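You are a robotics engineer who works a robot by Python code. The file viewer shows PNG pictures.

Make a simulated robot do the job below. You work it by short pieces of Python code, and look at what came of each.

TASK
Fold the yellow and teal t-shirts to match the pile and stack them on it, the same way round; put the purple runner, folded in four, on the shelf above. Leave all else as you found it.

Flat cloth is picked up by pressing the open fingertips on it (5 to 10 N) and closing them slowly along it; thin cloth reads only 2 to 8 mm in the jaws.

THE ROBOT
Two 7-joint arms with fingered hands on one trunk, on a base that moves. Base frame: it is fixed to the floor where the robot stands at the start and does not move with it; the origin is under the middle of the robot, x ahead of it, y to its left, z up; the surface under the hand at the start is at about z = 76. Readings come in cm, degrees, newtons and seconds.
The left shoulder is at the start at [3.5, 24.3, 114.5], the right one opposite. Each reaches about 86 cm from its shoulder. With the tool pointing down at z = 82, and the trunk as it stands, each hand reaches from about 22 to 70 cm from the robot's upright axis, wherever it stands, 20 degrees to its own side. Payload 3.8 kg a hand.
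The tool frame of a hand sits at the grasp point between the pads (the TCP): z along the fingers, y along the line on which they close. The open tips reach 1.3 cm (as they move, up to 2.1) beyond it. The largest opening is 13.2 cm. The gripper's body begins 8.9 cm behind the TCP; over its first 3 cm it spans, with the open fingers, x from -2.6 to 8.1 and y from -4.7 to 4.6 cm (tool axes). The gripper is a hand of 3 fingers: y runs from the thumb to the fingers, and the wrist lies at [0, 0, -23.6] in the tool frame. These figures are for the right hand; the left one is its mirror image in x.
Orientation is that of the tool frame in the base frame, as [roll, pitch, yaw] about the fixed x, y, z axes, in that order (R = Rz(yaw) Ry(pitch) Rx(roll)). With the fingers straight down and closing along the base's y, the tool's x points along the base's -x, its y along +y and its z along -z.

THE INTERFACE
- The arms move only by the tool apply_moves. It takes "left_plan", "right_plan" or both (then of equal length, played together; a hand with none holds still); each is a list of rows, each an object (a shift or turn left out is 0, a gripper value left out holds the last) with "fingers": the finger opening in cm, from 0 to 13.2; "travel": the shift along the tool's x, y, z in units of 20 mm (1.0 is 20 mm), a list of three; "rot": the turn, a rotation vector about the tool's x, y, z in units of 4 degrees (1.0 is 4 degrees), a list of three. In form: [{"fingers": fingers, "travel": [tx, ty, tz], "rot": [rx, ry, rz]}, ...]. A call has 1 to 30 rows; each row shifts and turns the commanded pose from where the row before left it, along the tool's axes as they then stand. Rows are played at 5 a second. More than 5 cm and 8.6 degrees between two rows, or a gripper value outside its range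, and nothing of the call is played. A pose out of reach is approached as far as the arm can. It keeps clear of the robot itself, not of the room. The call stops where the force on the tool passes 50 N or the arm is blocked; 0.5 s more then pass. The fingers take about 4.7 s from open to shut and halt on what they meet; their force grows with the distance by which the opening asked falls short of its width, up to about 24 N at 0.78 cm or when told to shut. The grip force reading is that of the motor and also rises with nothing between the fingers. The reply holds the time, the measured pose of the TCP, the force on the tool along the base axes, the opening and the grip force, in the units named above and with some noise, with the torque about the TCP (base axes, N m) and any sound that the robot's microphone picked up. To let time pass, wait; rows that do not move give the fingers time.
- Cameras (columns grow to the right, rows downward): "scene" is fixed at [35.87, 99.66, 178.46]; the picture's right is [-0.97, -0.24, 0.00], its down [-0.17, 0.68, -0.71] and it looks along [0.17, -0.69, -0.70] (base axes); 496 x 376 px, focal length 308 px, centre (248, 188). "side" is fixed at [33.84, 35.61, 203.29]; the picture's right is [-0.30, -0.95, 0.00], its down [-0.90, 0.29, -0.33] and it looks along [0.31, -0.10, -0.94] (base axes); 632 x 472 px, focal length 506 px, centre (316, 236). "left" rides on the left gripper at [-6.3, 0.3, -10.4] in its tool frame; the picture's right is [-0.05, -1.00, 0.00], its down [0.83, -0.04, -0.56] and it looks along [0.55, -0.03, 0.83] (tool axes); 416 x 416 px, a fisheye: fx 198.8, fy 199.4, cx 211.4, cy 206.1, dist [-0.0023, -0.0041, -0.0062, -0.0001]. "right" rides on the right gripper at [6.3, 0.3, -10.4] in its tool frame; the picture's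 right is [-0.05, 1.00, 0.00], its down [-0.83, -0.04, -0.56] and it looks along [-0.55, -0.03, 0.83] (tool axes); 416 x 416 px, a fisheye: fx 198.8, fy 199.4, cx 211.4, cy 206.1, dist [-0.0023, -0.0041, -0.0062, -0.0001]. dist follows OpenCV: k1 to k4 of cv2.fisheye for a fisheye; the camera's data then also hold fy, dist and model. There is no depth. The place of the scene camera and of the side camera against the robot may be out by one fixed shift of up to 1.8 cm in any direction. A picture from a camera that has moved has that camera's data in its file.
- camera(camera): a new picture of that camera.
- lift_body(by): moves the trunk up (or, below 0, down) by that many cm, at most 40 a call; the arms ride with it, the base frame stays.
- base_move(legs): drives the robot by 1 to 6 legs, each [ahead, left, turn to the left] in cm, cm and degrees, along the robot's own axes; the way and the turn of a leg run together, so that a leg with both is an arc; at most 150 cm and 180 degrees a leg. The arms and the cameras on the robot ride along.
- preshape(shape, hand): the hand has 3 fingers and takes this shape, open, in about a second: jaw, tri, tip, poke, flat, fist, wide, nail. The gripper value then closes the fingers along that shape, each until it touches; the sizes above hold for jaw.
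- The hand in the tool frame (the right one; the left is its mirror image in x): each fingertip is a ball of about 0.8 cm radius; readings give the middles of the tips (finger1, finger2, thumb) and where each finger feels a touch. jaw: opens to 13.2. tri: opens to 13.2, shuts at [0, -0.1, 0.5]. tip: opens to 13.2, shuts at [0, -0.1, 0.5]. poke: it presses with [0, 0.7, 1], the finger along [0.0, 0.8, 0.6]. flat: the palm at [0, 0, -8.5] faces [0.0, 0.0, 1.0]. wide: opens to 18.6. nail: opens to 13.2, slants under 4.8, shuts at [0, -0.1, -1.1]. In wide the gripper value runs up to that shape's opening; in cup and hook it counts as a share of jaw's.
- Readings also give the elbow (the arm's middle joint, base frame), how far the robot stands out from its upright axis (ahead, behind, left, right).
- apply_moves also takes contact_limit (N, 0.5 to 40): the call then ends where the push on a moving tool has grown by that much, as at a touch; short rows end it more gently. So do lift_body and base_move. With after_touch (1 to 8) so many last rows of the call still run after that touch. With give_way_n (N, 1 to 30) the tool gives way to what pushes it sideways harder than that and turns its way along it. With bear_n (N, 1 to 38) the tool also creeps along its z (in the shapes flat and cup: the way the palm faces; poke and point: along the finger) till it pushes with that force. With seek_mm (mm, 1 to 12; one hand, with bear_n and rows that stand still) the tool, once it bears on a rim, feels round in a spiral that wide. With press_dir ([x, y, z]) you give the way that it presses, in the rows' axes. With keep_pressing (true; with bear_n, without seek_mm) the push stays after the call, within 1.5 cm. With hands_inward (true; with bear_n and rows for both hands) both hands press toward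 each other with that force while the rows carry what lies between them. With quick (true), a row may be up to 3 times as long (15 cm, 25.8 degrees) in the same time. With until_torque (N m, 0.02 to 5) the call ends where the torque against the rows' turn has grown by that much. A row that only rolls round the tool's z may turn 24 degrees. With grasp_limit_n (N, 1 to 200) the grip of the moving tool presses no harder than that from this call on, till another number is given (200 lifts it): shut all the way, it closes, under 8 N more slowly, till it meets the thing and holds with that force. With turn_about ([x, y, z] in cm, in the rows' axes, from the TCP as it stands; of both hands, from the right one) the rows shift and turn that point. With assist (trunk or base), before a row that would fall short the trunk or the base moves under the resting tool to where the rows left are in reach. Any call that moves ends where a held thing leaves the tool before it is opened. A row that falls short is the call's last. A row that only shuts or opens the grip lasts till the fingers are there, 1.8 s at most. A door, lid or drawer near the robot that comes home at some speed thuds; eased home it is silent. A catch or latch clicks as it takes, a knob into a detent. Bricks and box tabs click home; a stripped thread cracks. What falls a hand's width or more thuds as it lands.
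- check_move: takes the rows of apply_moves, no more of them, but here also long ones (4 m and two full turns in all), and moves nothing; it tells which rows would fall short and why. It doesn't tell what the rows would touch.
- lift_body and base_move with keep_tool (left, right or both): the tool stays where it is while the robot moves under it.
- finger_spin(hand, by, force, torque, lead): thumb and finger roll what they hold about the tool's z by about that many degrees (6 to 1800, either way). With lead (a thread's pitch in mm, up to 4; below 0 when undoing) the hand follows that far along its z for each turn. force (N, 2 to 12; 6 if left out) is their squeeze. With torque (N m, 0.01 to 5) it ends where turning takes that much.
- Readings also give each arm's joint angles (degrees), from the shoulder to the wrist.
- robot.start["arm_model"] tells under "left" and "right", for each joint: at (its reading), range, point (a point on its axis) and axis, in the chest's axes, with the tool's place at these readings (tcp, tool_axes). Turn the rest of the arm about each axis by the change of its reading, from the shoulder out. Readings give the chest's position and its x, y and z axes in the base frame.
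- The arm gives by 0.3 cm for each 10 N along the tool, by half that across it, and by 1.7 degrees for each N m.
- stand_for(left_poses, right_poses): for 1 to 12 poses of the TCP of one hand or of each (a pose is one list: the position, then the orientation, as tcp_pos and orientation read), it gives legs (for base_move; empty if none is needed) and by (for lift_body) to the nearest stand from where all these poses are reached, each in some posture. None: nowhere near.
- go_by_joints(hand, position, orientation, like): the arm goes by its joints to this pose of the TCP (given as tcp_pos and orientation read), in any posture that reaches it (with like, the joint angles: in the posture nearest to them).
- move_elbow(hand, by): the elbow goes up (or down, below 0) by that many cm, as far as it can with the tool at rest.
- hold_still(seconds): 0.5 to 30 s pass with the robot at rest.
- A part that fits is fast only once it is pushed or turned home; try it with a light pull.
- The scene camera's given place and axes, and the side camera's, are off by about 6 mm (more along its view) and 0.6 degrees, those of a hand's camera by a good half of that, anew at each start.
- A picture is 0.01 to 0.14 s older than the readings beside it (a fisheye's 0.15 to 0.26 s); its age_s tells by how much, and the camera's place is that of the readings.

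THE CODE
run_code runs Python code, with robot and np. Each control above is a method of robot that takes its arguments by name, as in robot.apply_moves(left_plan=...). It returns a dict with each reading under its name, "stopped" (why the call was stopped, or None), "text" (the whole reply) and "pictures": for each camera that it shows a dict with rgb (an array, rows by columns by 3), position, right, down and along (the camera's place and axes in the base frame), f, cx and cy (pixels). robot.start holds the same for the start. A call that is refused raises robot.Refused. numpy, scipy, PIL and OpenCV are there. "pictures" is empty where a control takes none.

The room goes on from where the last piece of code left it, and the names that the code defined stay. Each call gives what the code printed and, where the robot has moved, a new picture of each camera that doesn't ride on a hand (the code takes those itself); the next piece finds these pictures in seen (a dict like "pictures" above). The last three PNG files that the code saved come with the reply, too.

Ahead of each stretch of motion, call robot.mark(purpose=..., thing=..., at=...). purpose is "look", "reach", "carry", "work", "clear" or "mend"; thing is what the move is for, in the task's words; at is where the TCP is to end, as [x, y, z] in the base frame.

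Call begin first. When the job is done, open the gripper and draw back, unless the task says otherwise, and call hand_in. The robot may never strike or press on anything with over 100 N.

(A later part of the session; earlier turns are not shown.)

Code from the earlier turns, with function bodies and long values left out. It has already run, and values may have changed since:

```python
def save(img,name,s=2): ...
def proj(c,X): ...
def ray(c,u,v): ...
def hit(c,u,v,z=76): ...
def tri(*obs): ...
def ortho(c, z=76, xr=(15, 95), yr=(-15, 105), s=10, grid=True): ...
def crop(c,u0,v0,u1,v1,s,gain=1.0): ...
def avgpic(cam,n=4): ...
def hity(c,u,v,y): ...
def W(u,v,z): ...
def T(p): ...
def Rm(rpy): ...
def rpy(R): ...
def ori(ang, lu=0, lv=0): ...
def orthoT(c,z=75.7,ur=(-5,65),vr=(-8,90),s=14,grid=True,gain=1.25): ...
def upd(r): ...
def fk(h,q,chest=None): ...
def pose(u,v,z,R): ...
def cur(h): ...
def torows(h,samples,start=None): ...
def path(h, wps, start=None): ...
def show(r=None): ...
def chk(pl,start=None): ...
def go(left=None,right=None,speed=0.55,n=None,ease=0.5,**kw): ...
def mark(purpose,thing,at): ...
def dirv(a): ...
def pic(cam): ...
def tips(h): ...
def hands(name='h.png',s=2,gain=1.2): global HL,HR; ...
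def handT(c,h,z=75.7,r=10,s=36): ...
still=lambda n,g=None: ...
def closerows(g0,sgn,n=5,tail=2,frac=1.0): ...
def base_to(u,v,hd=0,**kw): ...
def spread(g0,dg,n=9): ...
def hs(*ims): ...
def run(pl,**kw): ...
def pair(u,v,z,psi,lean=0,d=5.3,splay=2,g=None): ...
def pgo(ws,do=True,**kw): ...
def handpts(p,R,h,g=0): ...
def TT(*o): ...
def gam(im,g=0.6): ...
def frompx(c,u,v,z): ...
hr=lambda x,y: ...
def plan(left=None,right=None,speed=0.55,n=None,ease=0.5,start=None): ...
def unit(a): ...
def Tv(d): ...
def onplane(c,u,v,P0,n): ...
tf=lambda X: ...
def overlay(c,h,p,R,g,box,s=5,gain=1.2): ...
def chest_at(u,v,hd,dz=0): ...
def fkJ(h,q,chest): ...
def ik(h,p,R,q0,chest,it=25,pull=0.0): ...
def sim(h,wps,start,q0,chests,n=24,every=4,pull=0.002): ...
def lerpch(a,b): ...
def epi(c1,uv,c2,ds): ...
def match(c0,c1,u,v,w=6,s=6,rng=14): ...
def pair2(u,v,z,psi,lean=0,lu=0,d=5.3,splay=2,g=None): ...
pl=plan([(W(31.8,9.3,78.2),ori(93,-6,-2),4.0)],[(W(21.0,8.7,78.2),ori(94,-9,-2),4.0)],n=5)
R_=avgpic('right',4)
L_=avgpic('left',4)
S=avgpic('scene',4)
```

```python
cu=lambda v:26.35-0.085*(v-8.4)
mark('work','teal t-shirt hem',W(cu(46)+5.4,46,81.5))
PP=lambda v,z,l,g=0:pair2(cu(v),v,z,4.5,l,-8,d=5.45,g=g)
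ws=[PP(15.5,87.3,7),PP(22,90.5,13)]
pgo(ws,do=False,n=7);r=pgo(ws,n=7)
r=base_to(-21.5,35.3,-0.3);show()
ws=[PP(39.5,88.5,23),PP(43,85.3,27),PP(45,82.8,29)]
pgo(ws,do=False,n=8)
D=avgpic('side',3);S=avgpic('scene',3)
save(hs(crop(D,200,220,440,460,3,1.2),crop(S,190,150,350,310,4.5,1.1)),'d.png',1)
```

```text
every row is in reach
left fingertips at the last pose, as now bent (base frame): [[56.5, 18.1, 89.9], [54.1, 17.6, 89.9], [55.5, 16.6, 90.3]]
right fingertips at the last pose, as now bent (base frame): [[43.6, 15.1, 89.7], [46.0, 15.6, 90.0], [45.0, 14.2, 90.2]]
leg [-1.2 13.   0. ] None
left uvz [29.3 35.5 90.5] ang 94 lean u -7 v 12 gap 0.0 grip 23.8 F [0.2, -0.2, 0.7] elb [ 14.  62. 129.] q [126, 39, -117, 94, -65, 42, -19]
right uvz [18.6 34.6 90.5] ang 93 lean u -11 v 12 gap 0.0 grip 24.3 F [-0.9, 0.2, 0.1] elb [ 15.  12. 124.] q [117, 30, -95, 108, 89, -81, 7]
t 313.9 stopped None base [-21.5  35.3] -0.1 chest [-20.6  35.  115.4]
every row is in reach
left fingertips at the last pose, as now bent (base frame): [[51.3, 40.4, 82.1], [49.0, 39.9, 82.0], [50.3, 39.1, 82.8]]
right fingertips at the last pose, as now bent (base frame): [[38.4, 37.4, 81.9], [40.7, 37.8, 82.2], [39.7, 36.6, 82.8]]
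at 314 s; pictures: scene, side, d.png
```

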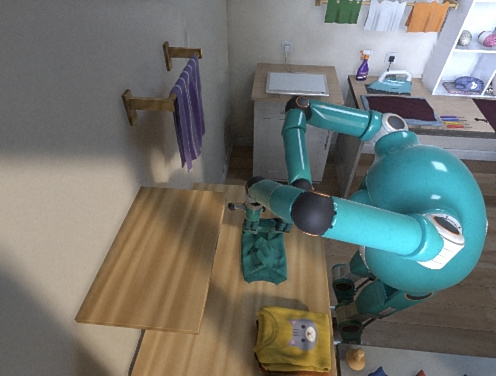

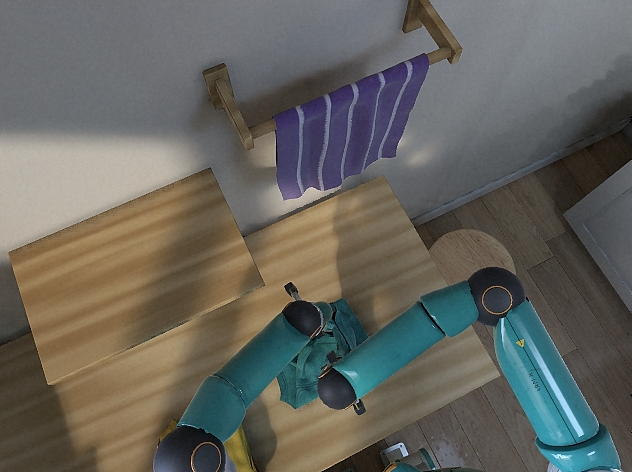

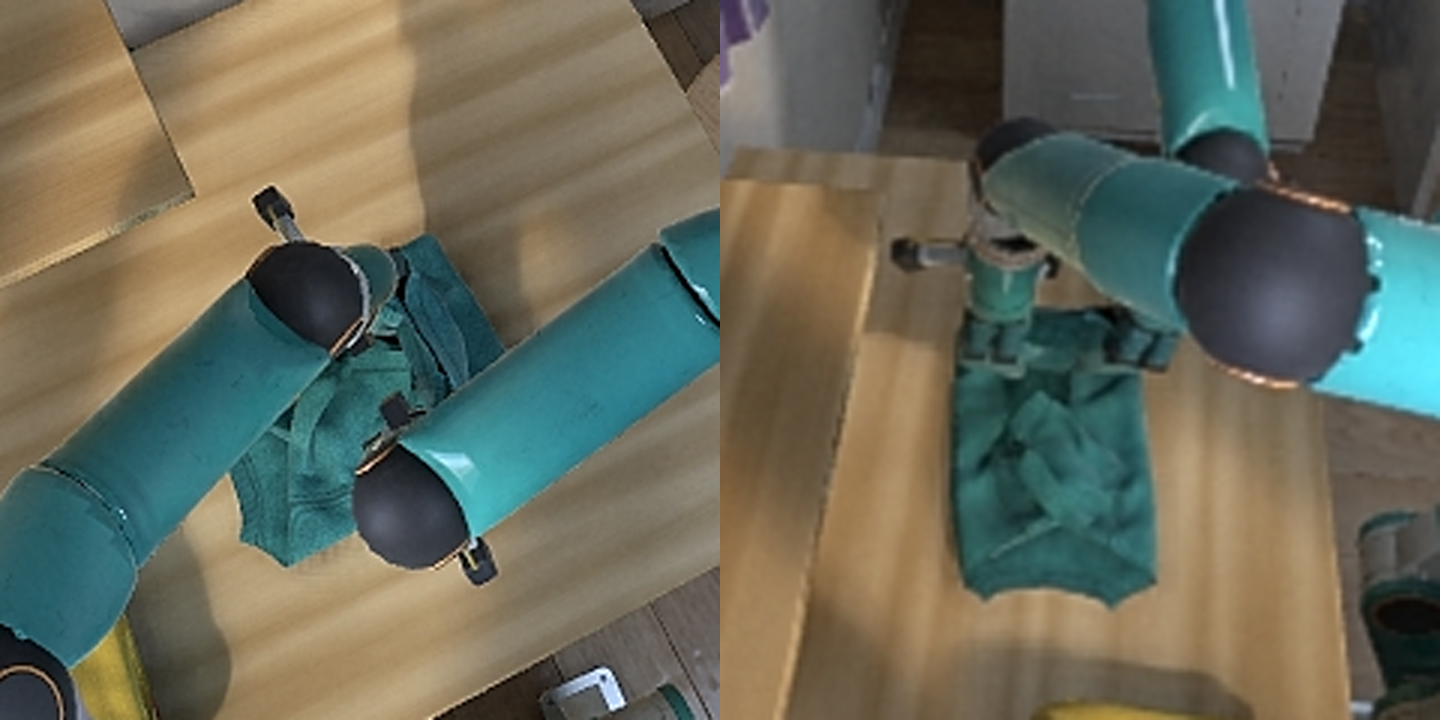

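```python
PP=lambda v,z,l,g=0,d=5.9:pair2(cu(v),v,z,4.5,l,-8,d=d,g=g)
ws=[PP(39.5,88.5,23,d=5.7),PP(43.3,85.2,27),PP(45.8,82.3,29)]
r=pgo(ws,n=9);show()
D=avgpic('side',4);S=avgpic('scene',4);R_=avgpic('right',3);L_=avgpic('left',3)
save(hs(orthoT(S,78,(8,40),(22,58),22,gain=1.4),orthoT(D,78,(8,40),(22,58),22,gain=1.4)),'o.png',1)
save(hs(gam(crop(L_,0,0,416,416,2,1.0),0.7),gam(crop(R_,0,0,416,416,2,1.0),0.7)),'h.png',1)
```

```text
left uvz [29.1 46.2 82.5] ang 93 lean u -9 v 29 gap 0.0 grip 23.5 F [-0.2, -0.3, 1.2] elb [ 11.  76. 121.] q [105, 61, -113, 101, -67, 26, -42]
right uvz [17.2 45.3 82.4] ang 92 lean u -13 v 28 gap 0.0 grip 24.7 F [-0.4, 0.1, 0.0] elb [ 11.  29. 116.] q [114, -6, -102, 67, 93, -92, 0]
t 316.9 stopped None base [-21.5  35.3] -0.1 chest [-20.6  35.  115.4]
at 317 s; pictures: scene, side, o.png, h.png
```

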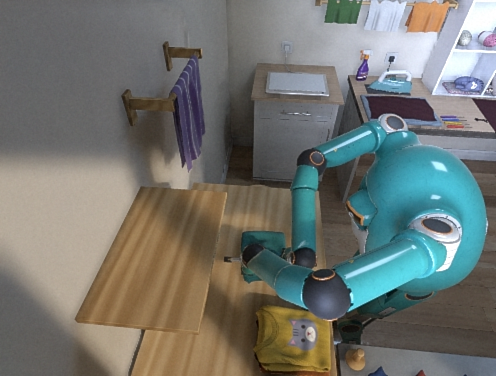

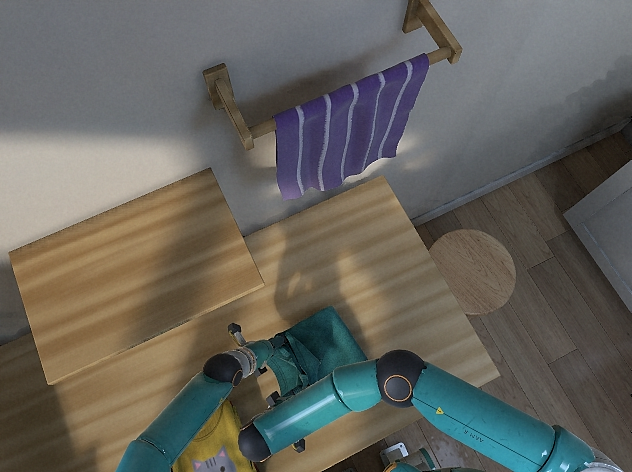

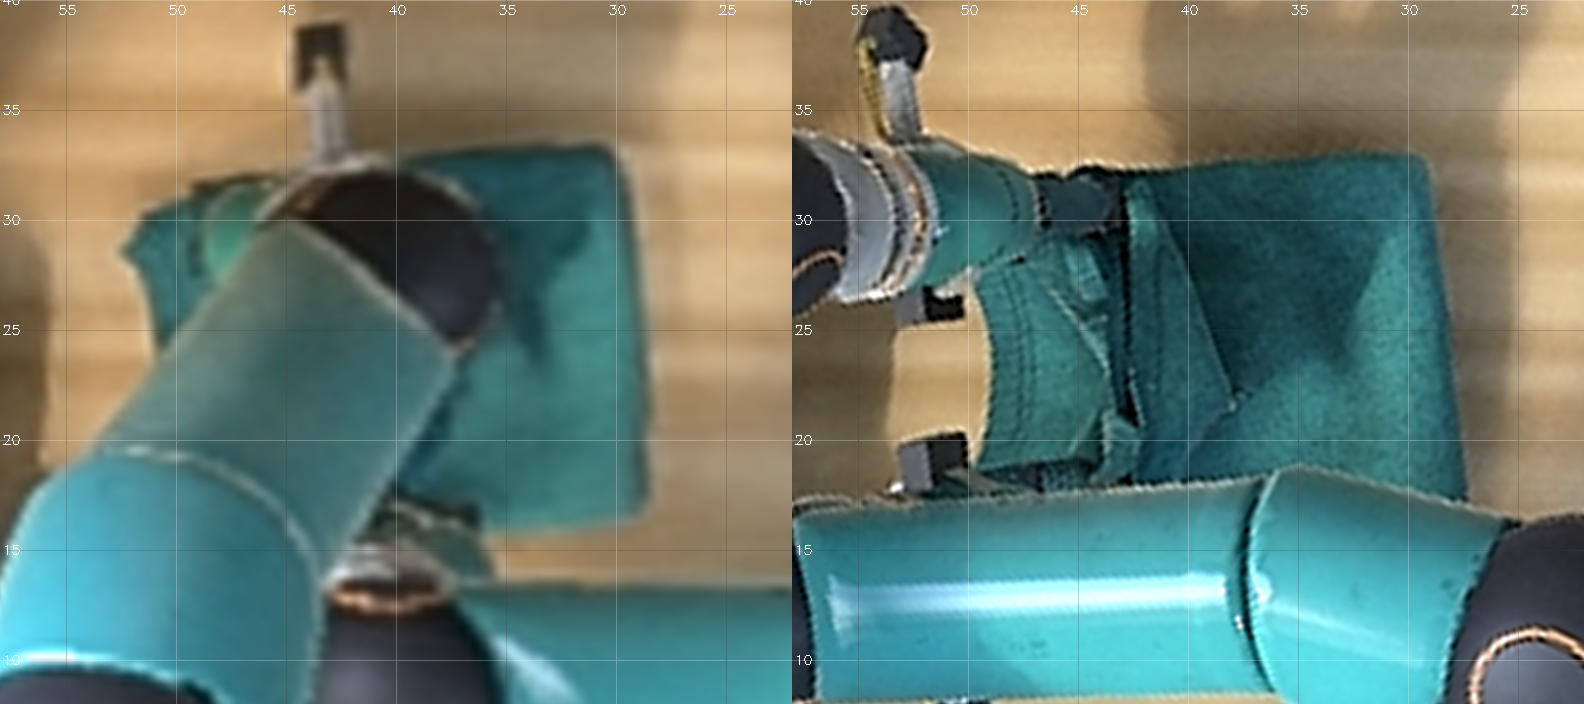

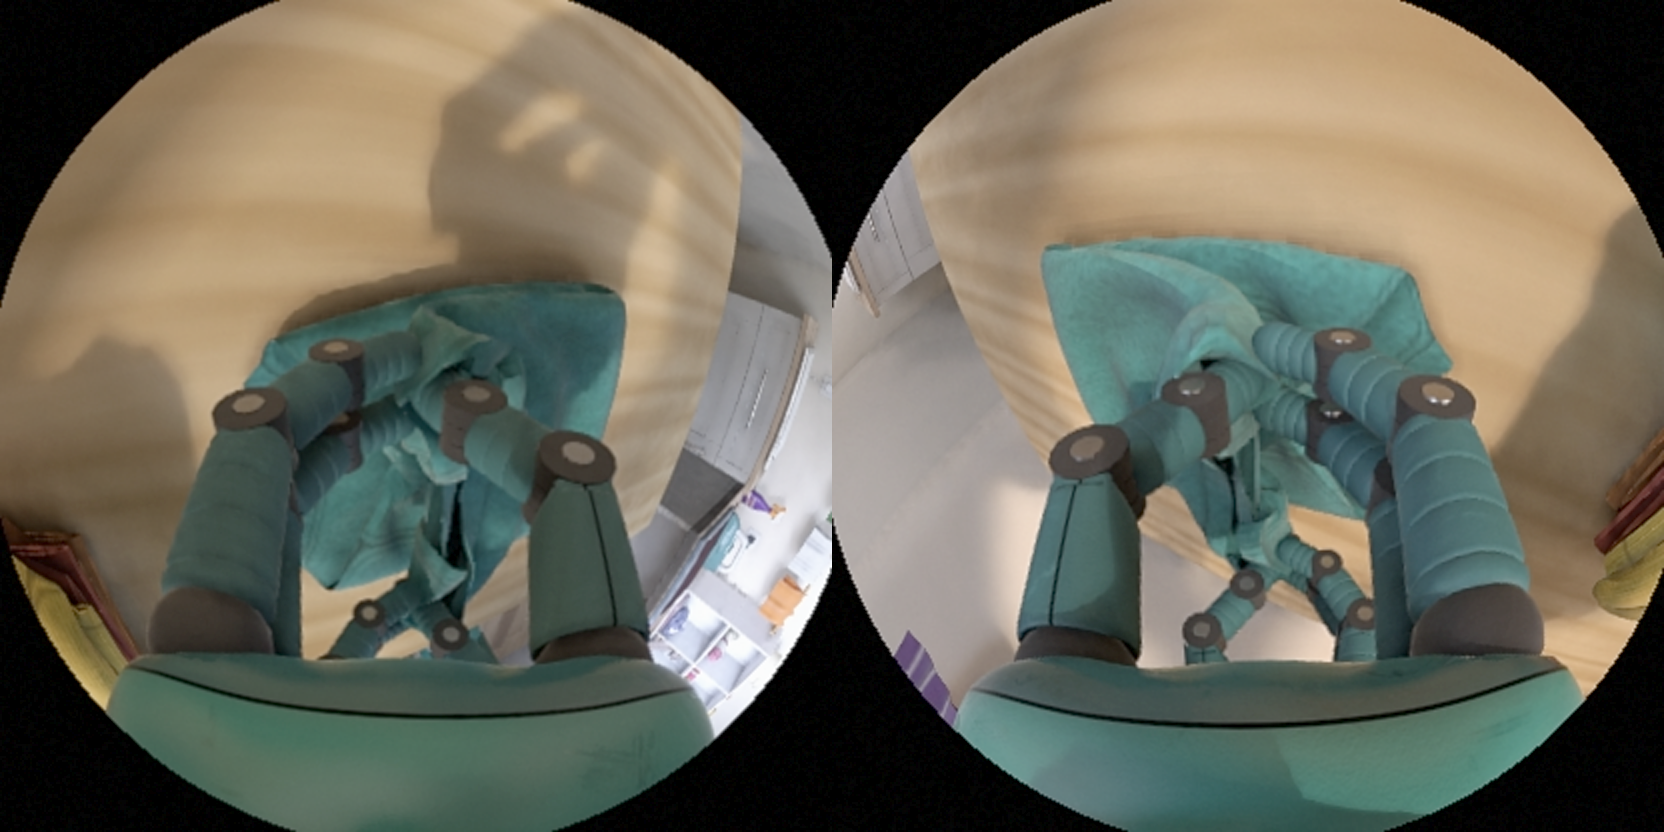

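```python
r=pgo([PP(47.2,80.4,32)],n=3)
mark('clear','teal t-shirt hem',W(cu(50)+5.9,50,85))
r=pgo([PP(48.2,80.8,32,g=2.6)],n=5,ease=0)
r=pgo([PP(50.6,81.3,27,g=2.8),PP(51.3,83.5,18,g=3),PP(48.5,87.5,9,g=3.3),PP(40,89,3,g=3.8,d=5.5),PP(32,87,0,g=4.0,d=5.3)],n=14);show()
D=avgpic('side',4);S=avgpic('scene',4);R_=avgpic('right',3);L_=avgpic('left',3)
save(hs(orthoT(S,78,(8,40),(22,58),22,gain=1.4),orthoT(D,78,(8,40),(22,58),22,gain=1.4)),'o.png',1)
save(hs(gam(crop(L_,0,0,416,416,2,1.0),0.7),gam(crop(R_,0,0,416,416,2,1.0),0.7)),'h.png',1)
save(hs(orthoT(L_,77.5,(8,40),(22,58),22,gain=1.4),orthoT(R_,77.5,(8,40),(22,58),22,gain=1.4)),'p.png',1)
```

```text
left uvz [29.6 32.4 87.2] ang 94 lean u -6 v -0 gap 3.92 grip 0.0 F [-0.1, -0.4, 0.2] elb [ 15.  55. 126.] q [124, 25, -115, 81, -66, 55, -15]
right uvz [19.1 31.6 87. ] ang 94 lean u -10 v -1 gap 3.92 grip 0.1 F [-1.0, 0.2, 0.2] elb [ 15.   4. 121.] q [110, 43, -96, 117, 80, -69, 5]
t 322.8 stopped None base [-21.5  35.3] -0.1 chest [-20.6  35.  115.3]
at 323 s; pictures: scene, side, o.png, h.png, p.png
```

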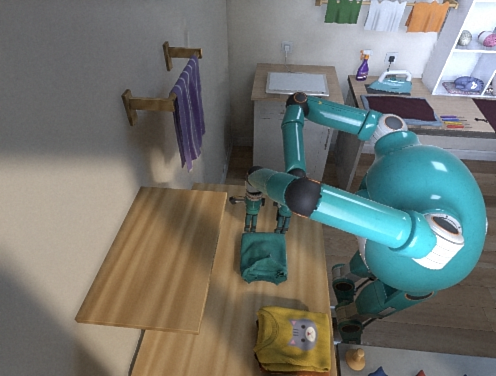

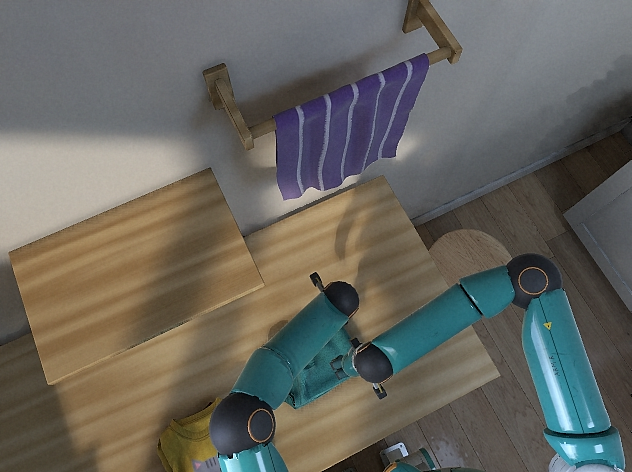

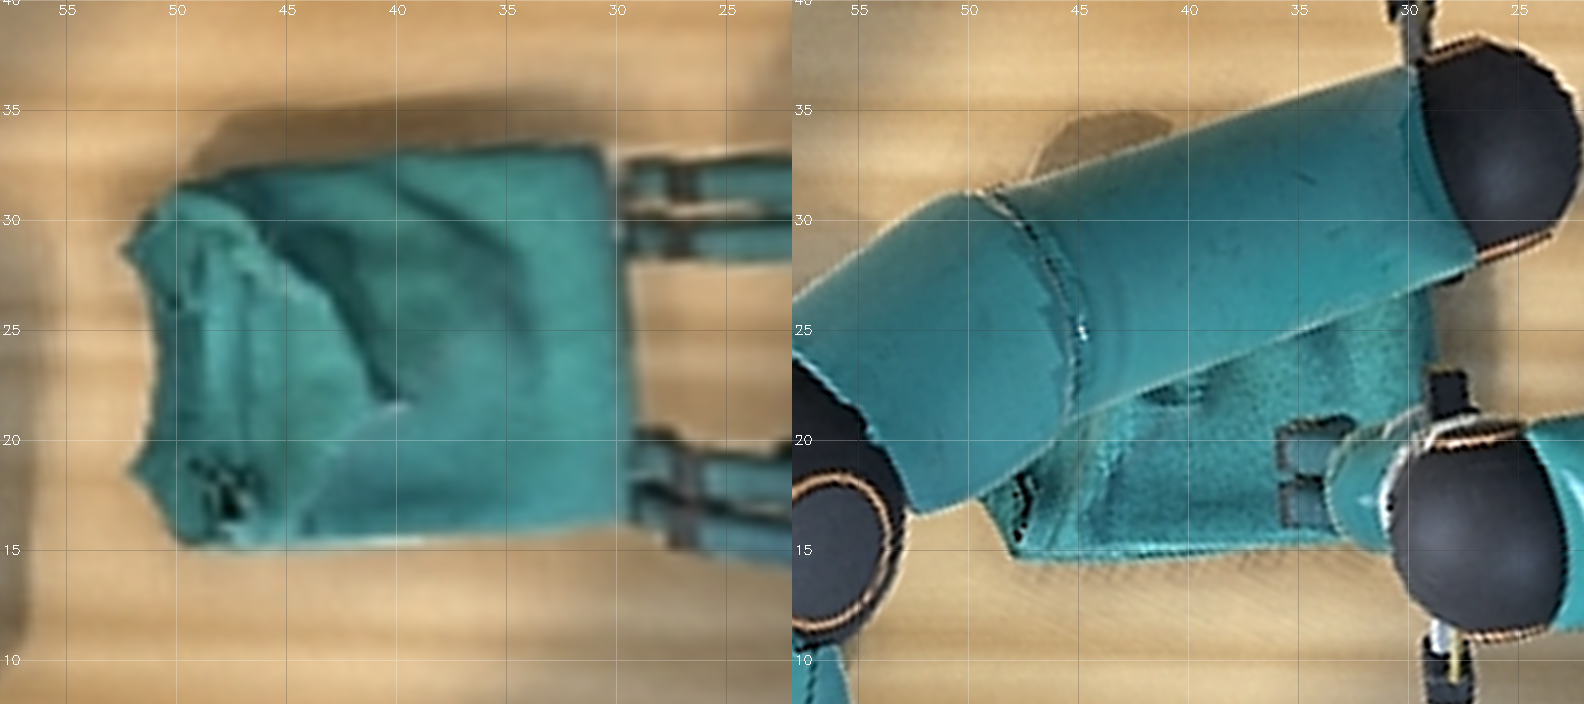

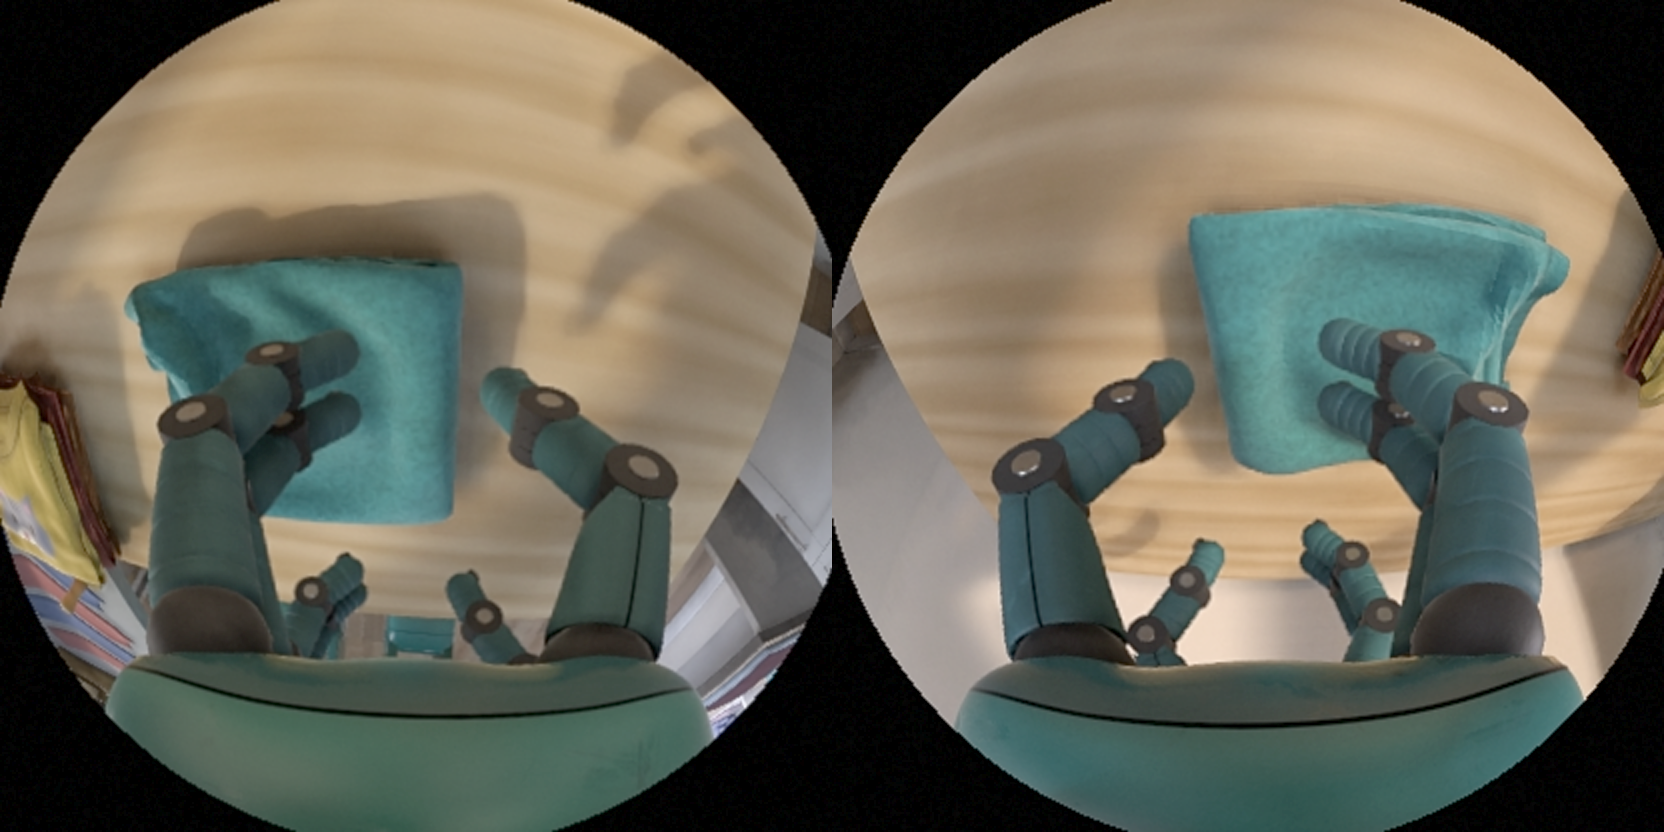

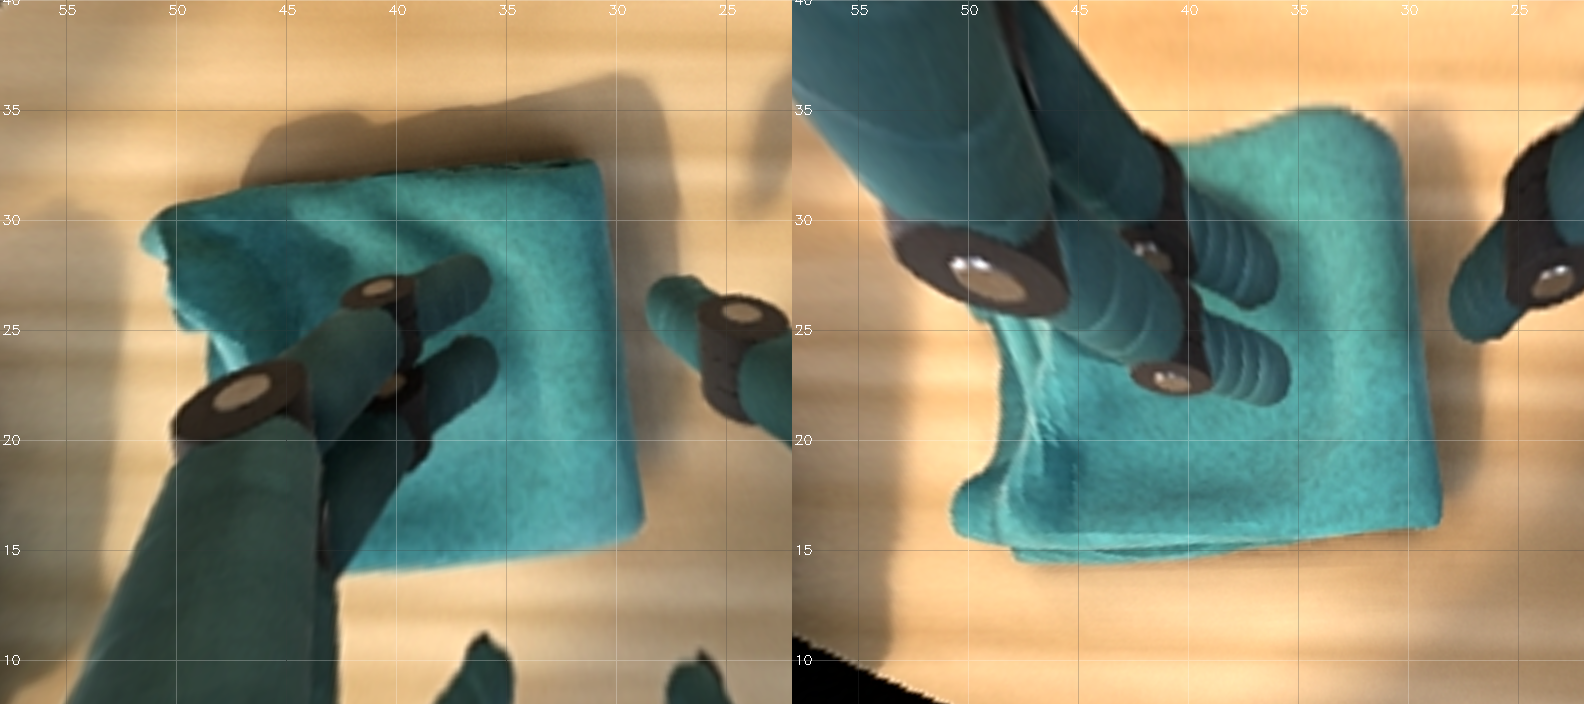

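```python
P=pair2(24.2,31.1,78.6,6.5,-6,-1,d=5.2,g=4.0)
mark('reach','teal t-shirt',P[0][0])
P0=pair2(24.2,31.0,82.5,6.5,-5,-2,d=5.2,g=4.0)
pgo([P0,P],do=False,n=8);r=pgo([P0,P],n=8)
r=upd(robot.apply_moves(left_plan=still(4,4.0),right_plan=still(4,4.0),bear_n=7));show()
print([T(p).round(1).tolist() for h in ('left','right') for p in tips(h)])
R_=avgpic('right',3);L_=avgpic('left',3)
save(hs(gam(crop(L_,110,90,310,290,4,1.0),0.7),gam(crop(R_,110,90,310,290,4,1.0),0.7)),'r.png',1)
```

```text
every row is in reach
left fingertips at the last pose, as now bent (base frame): [[53.3, 29.2, 78.3], [50.9, 28.7, 78.3], [53.5, 23.5, 77.8]]
right fingertips at the last pose, as now bent (base frame): [[40.9, 26.0, 78.3], [43.3, 26.6, 78.3], [43.6, 20.8, 77.9]]
left uvz [29.3 31.8 77.9] ang 96 lean u 2 v -6 gap 4.0 grip 0.1 F [0.3, -1.1, 3.0] elb [ 15.  50. 117.] q [111, 13, -116, 60, -64, 62, -22]
right uvz [19.1 30.7 78.1] ang 97 lean u -3 v -7 gap 4.0 grip 0.1 F [-0.7, -0.8, 4.5] elb [ 14.   1. 115.] q [98, 43, -99, 109, 77, -57, -6]
t 326.2 stopped None base [-21.5  35.3] -0.1 chest [-20.7  35.  115.4]
[[30.2, 34.7, 77.8], [27.9, 34.5, 77.7], [29.6, 28.9, 77.1], [17.5, 33.3, 77.9], [20.0, 33.5, 78.0], [19.4, 27.8, 77.5]]
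at 326 s; pictures: scene, side, r.png
```

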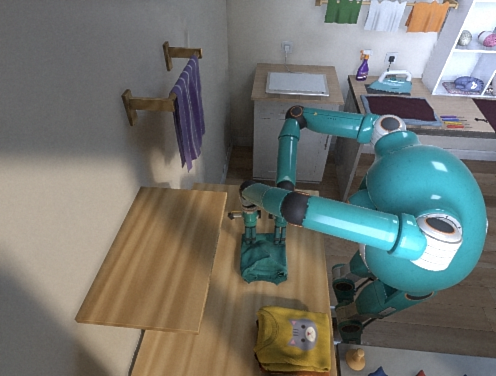

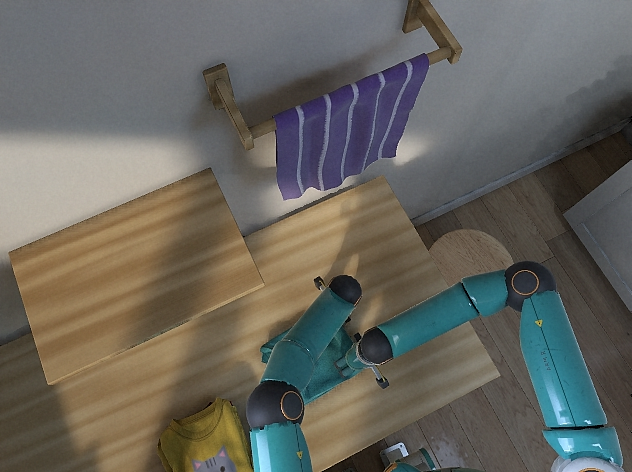

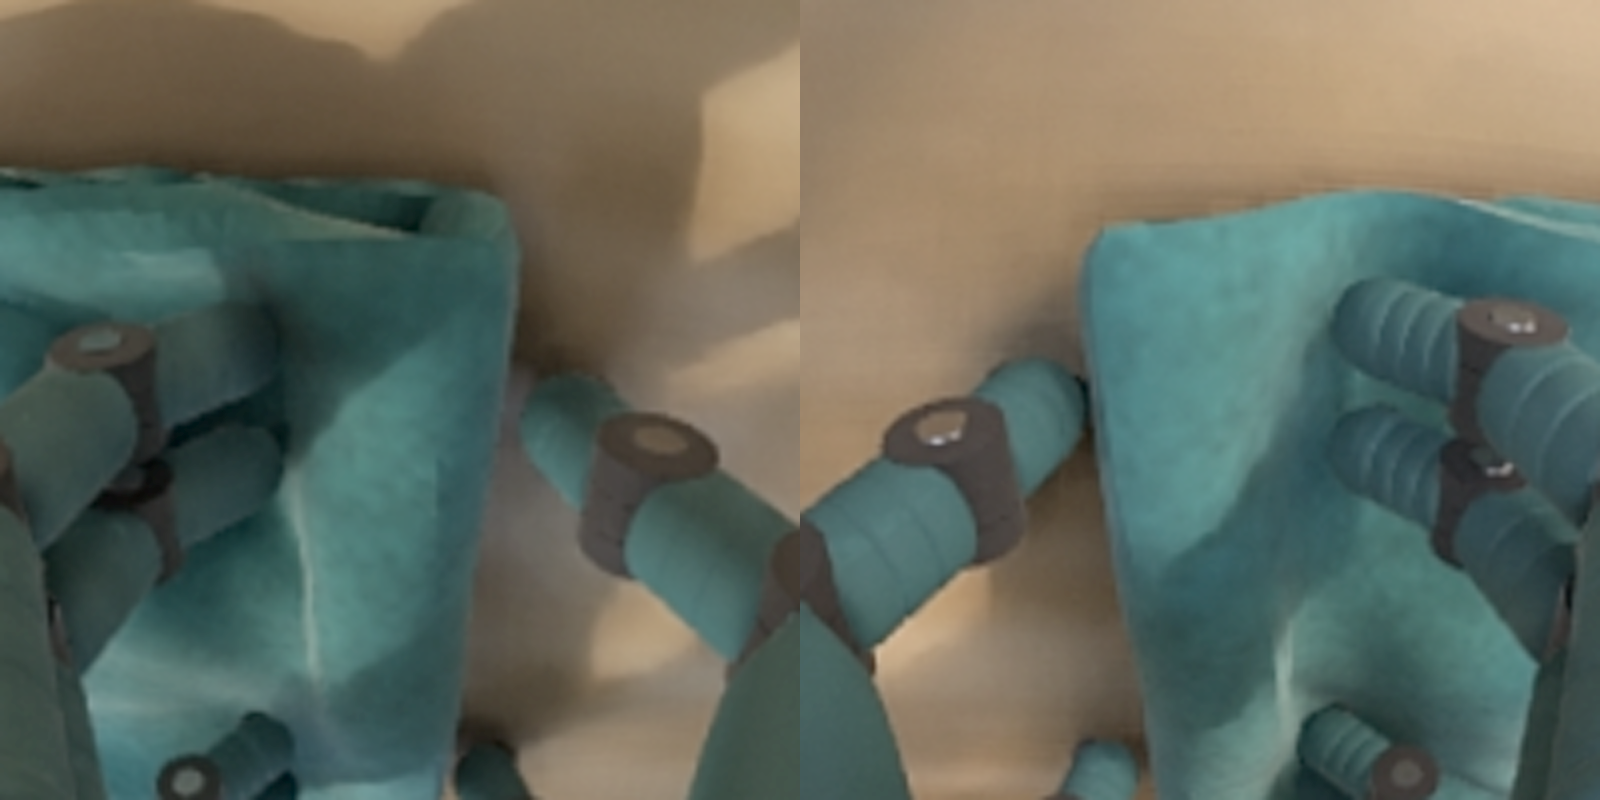

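```python
r=upd(robot.apply_moves(left_plan=closerows(4.0,+1,n=7,frac=0.7),right_plan=closerows(4.0,+1,n=7,frac=0.7),bear_n=7));show()
R_=avgpic('right',3);L_=avgpic('left',3)
save(hs(gam(crop(L_,110,90,310,290,4,1.0),0.7),gam(crop(R_,110,90,310,290,4,1.0),0.7)),'r.png',1)
```

```text
left uvz [29.2 33.2 78. ] ang 96 lean u 2 v -6 gap 0.79 grip 12.9 F [-0.9, 0.9, 9.1] elb [ 16.  52. 117.] q [112, 15, -116, 63, -64, 61, -22]
right uvz [18.9 32.1 78.3] ang 97 lean u -3 v -7 gap 0.61 grip 23.8 F [-0.8, 2.0, 6.7] elb [ 15.   3. 115.] q [98, 41, -98, 108, 77, -58, -5]
t 328.5 stopped None base [-21.5  35.3] -0.1 chest [-20.7  35.  115.3]
at 329 s; pictures: scene, side, r.png
```

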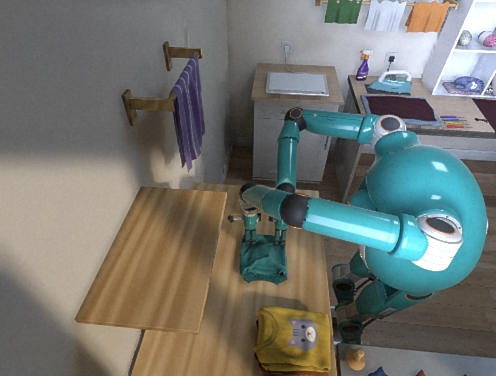

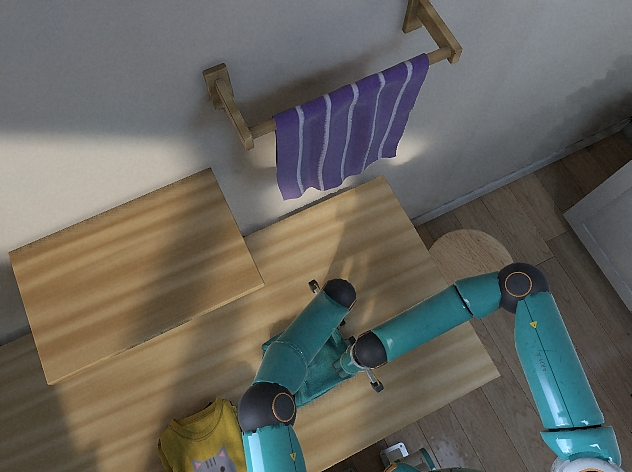

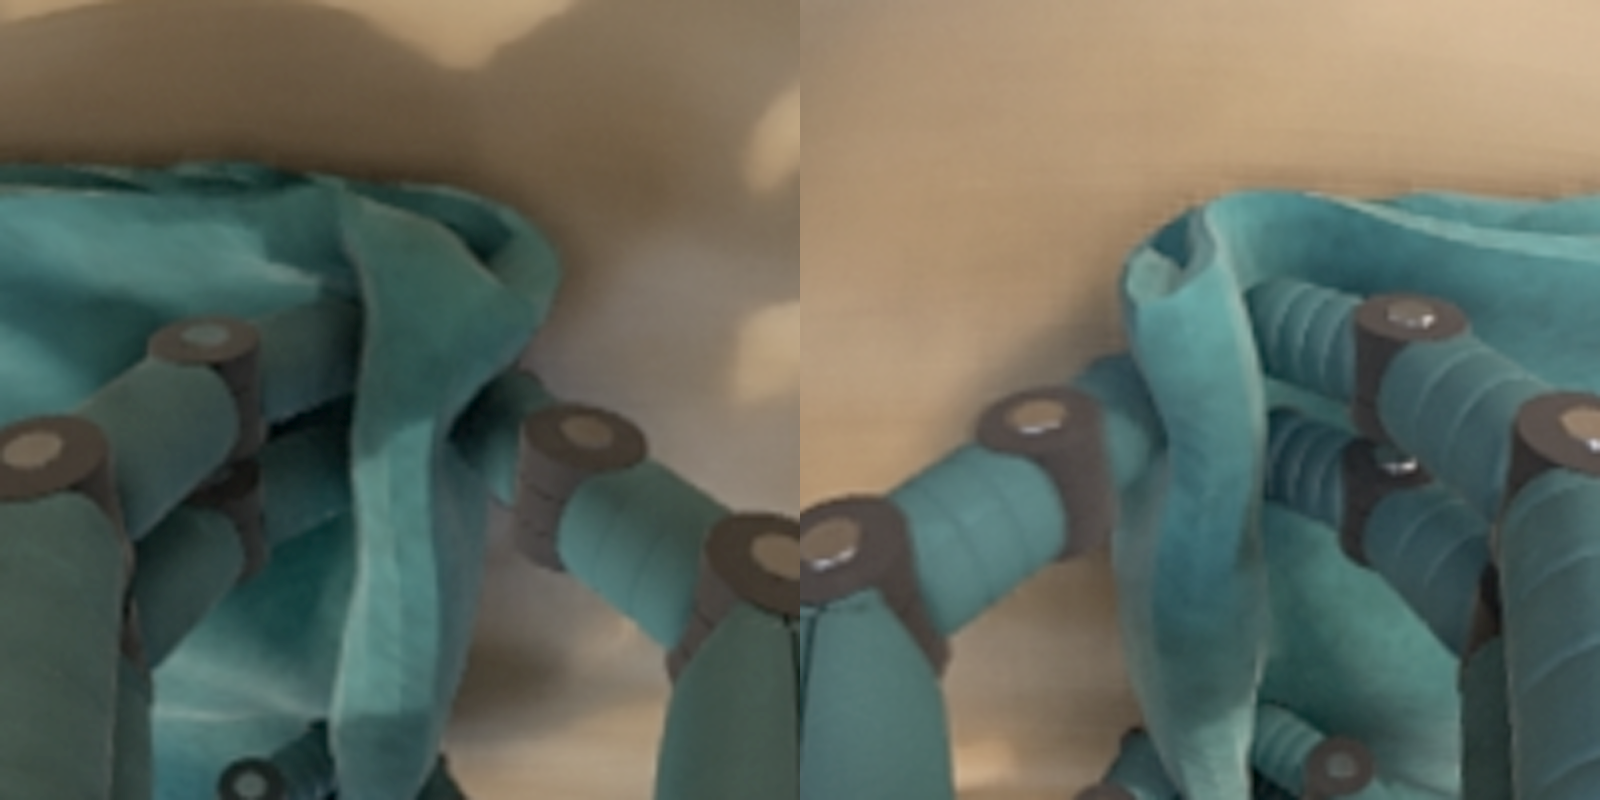

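```python
mark('carry','teal t-shirt',W(4.3,75,85.5))
d_=5.2
ws=[pair2(23.8,33.6,83,6.5,-3,0,d=d_,g=0),pair2(23,37,93,8,0,0,d=d_,g=0),pair2(21.5,39.5,101.5,14,2,0,d=d_,g=0),pair2(19,40,107,25,3,0,d=d_,g=0)]
pgo(ws,do=False,n=14);r=pgo(ws,n=14);show()
S=avgpic('scene',4);R_=avgpic('right',3);L_=avgpic('left',3)
save(gam(crop(S,210,160,350,300,7,1.0),0.8),'s.png',1)
save(hs(gam(crop(L_,0,0,416,416,2,1.0),0.7),gam(crop(R_,0,0,416,416,2,1.0),0.7)),'h.png',1)
```

```text
every row is in reach
left fingertips at the last pose, as now bent (base frame): [[46.2, 37.1, 106.1], [44.2, 35.8, 106.2], [46.3, 34.7, 106.4]]
right fingertips at the last pose, as now bent (base frame): [[35.6, 30.4, 106.1], [37.6, 31.7, 106.1], [37.8, 29.2, 106.4]]
left uvz [ 23.7  42.2 106.6] ang 115 lean u 0 v 3 gap 0.79 grip 24.2 F [-0.2, -0.7, 0.1] elb [  8.  68. 137.] q [141, 53, -110, 100, -51, 71, -4]
right uvz [ 14.4  37.9 106.7] ang 115 lean u -3 v 2 gap 0.68 grip 24.1 F [-0.6, 0.2, -0.3] elb [ 13.   9. 131.] q [127, 38, -77, 106, 112, -89, -20]
t 332.3 stopped None base [-21.5  35.3] -0.1 chest [-20.6  35.  115.3]
at 333 s; pictures: scene, side, s.png, h.png
```

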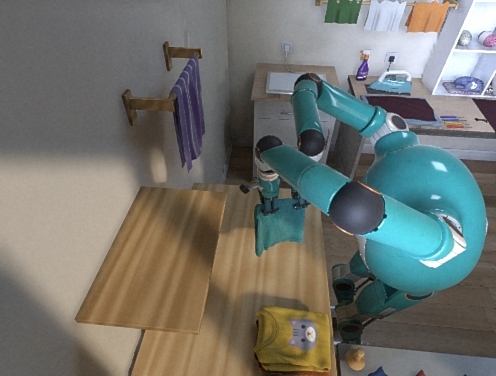

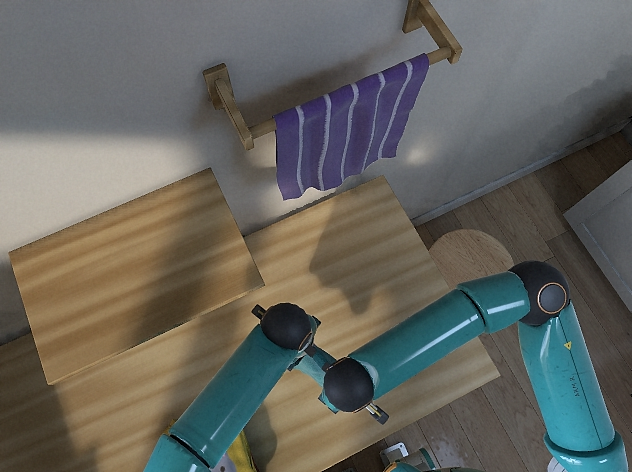

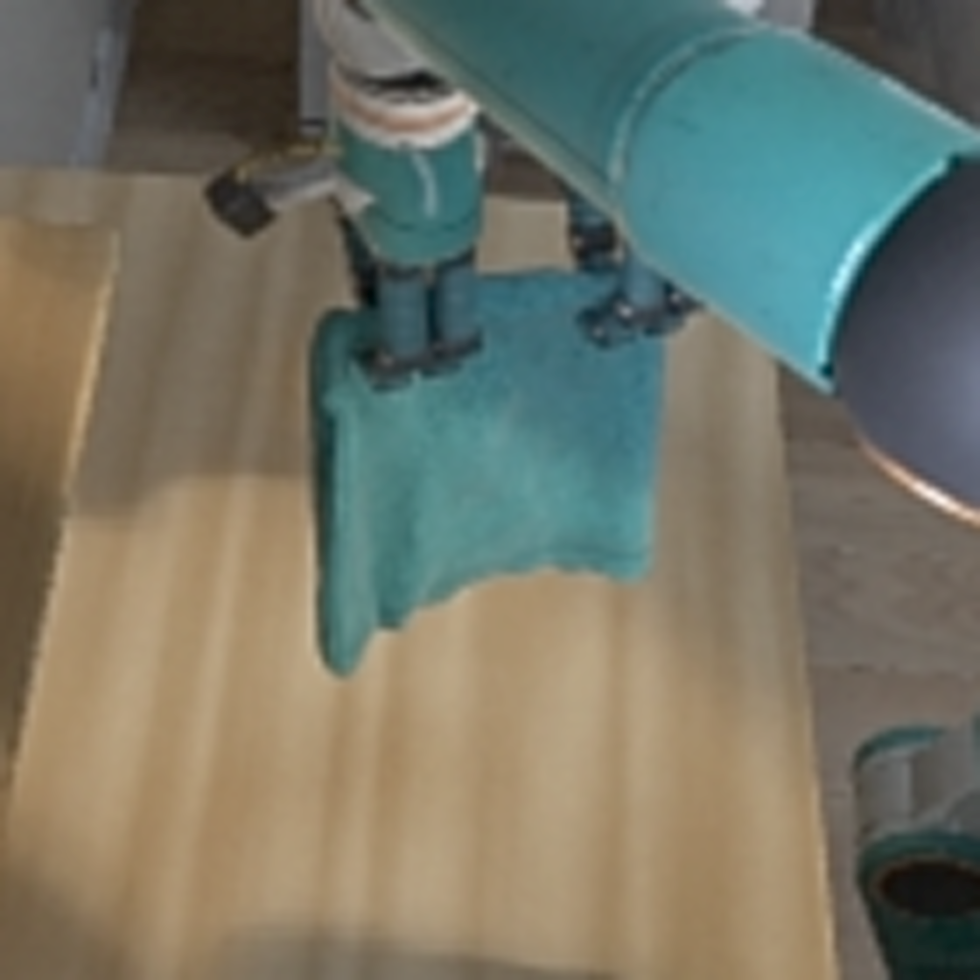

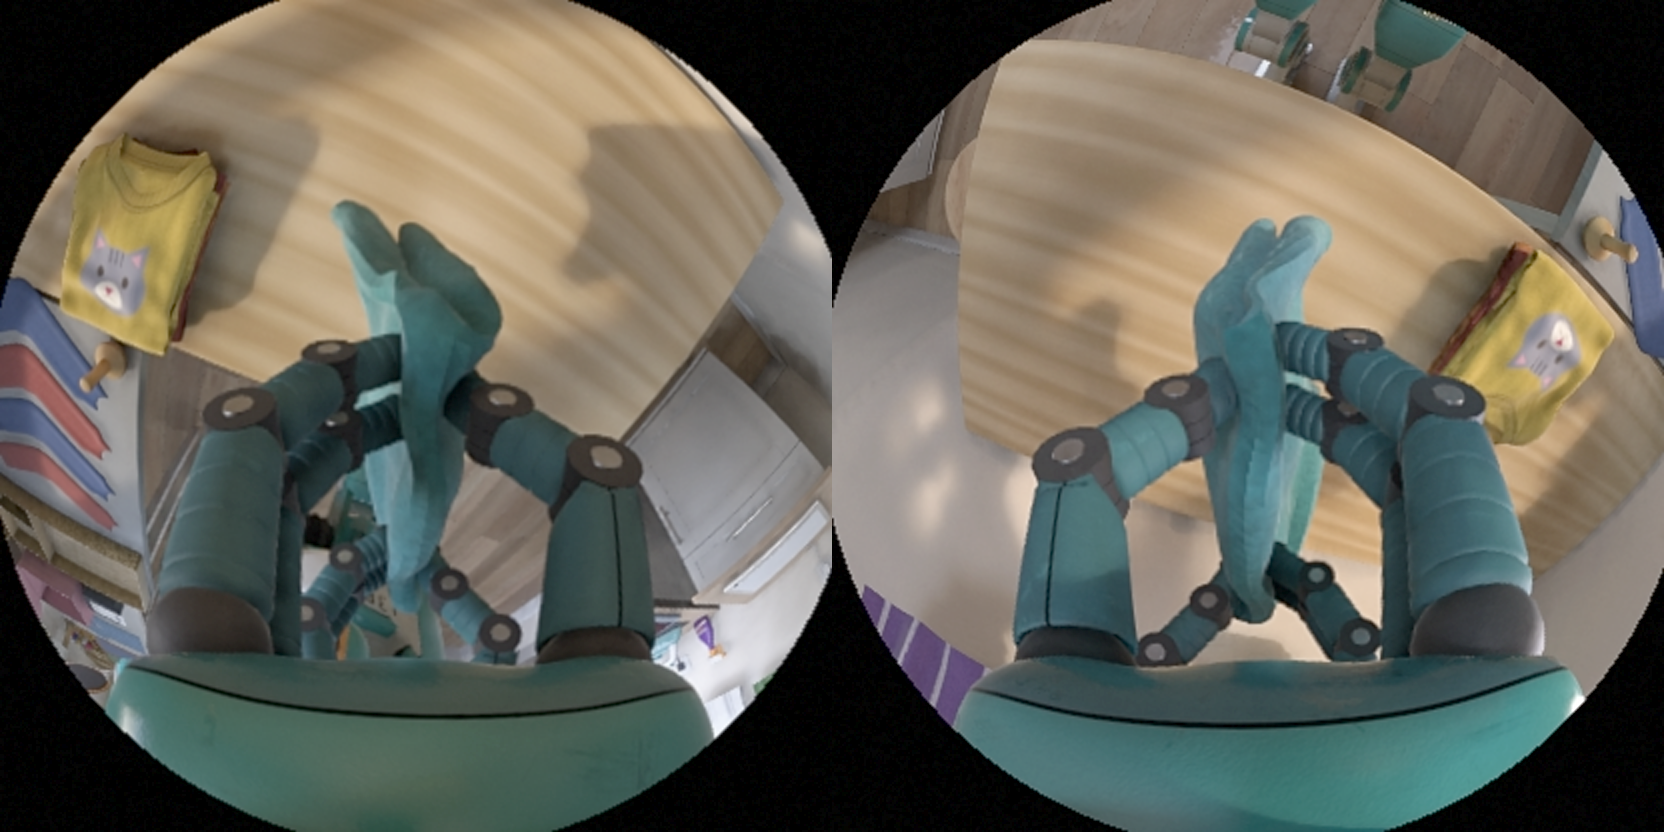

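```python
print('hem far corner',TT((L_,171,102),(S,259,256)))
print('hem near corner',TT((R_,243,110),(S,301.5,242.5)))
r=base_to(-24,38.5,36);show()
S=avgpic('scene',4);R_=avgpic('right',3);L_=avgpic('left',3);D=avgpic('side',3)
save(gam(crop(S,220,210,380,376,6,1.0),0.8),'s.png',1)
save(hs(gam(crop(L_,0,0,416,416,2,1.0),0.7),gam(crop(R_,0,0,416,416,2,1.0),0.7)),'h.png',1)
```

```text
hem far corner (array([25.3, 48.3, 89.2]), [0.13, 0.13])
hem near corner (array([10.7, 40.1, 87.5]), [0.09, 0.09])
leg [-1.4  3.9 36.1] None
left uvz [  8.6  70.3 106.6] ang 151 lean u -2 v 3 gap 0.76 grip 23.7 F [0.3, -0.5, 0.1] elb [-19.  82. 137.] q [141, 53, -110, 100, -51, 71, -4]
right uvz [  3.6  61.4 106.7] ang 151 lean u -4 v 0 gap 0.68 grip 24.0 F [-0.7, -0.1, -0.2] elb [ 19.  37. 131.] q [127, 38, -77, 106, 112, -89, -20]
t 335.6 stopped None base [-24.   38.4] 35.1 chest [-23.3  38.8 115.3]
at 336 s; pictures: scene, side, s.png, h.png
```

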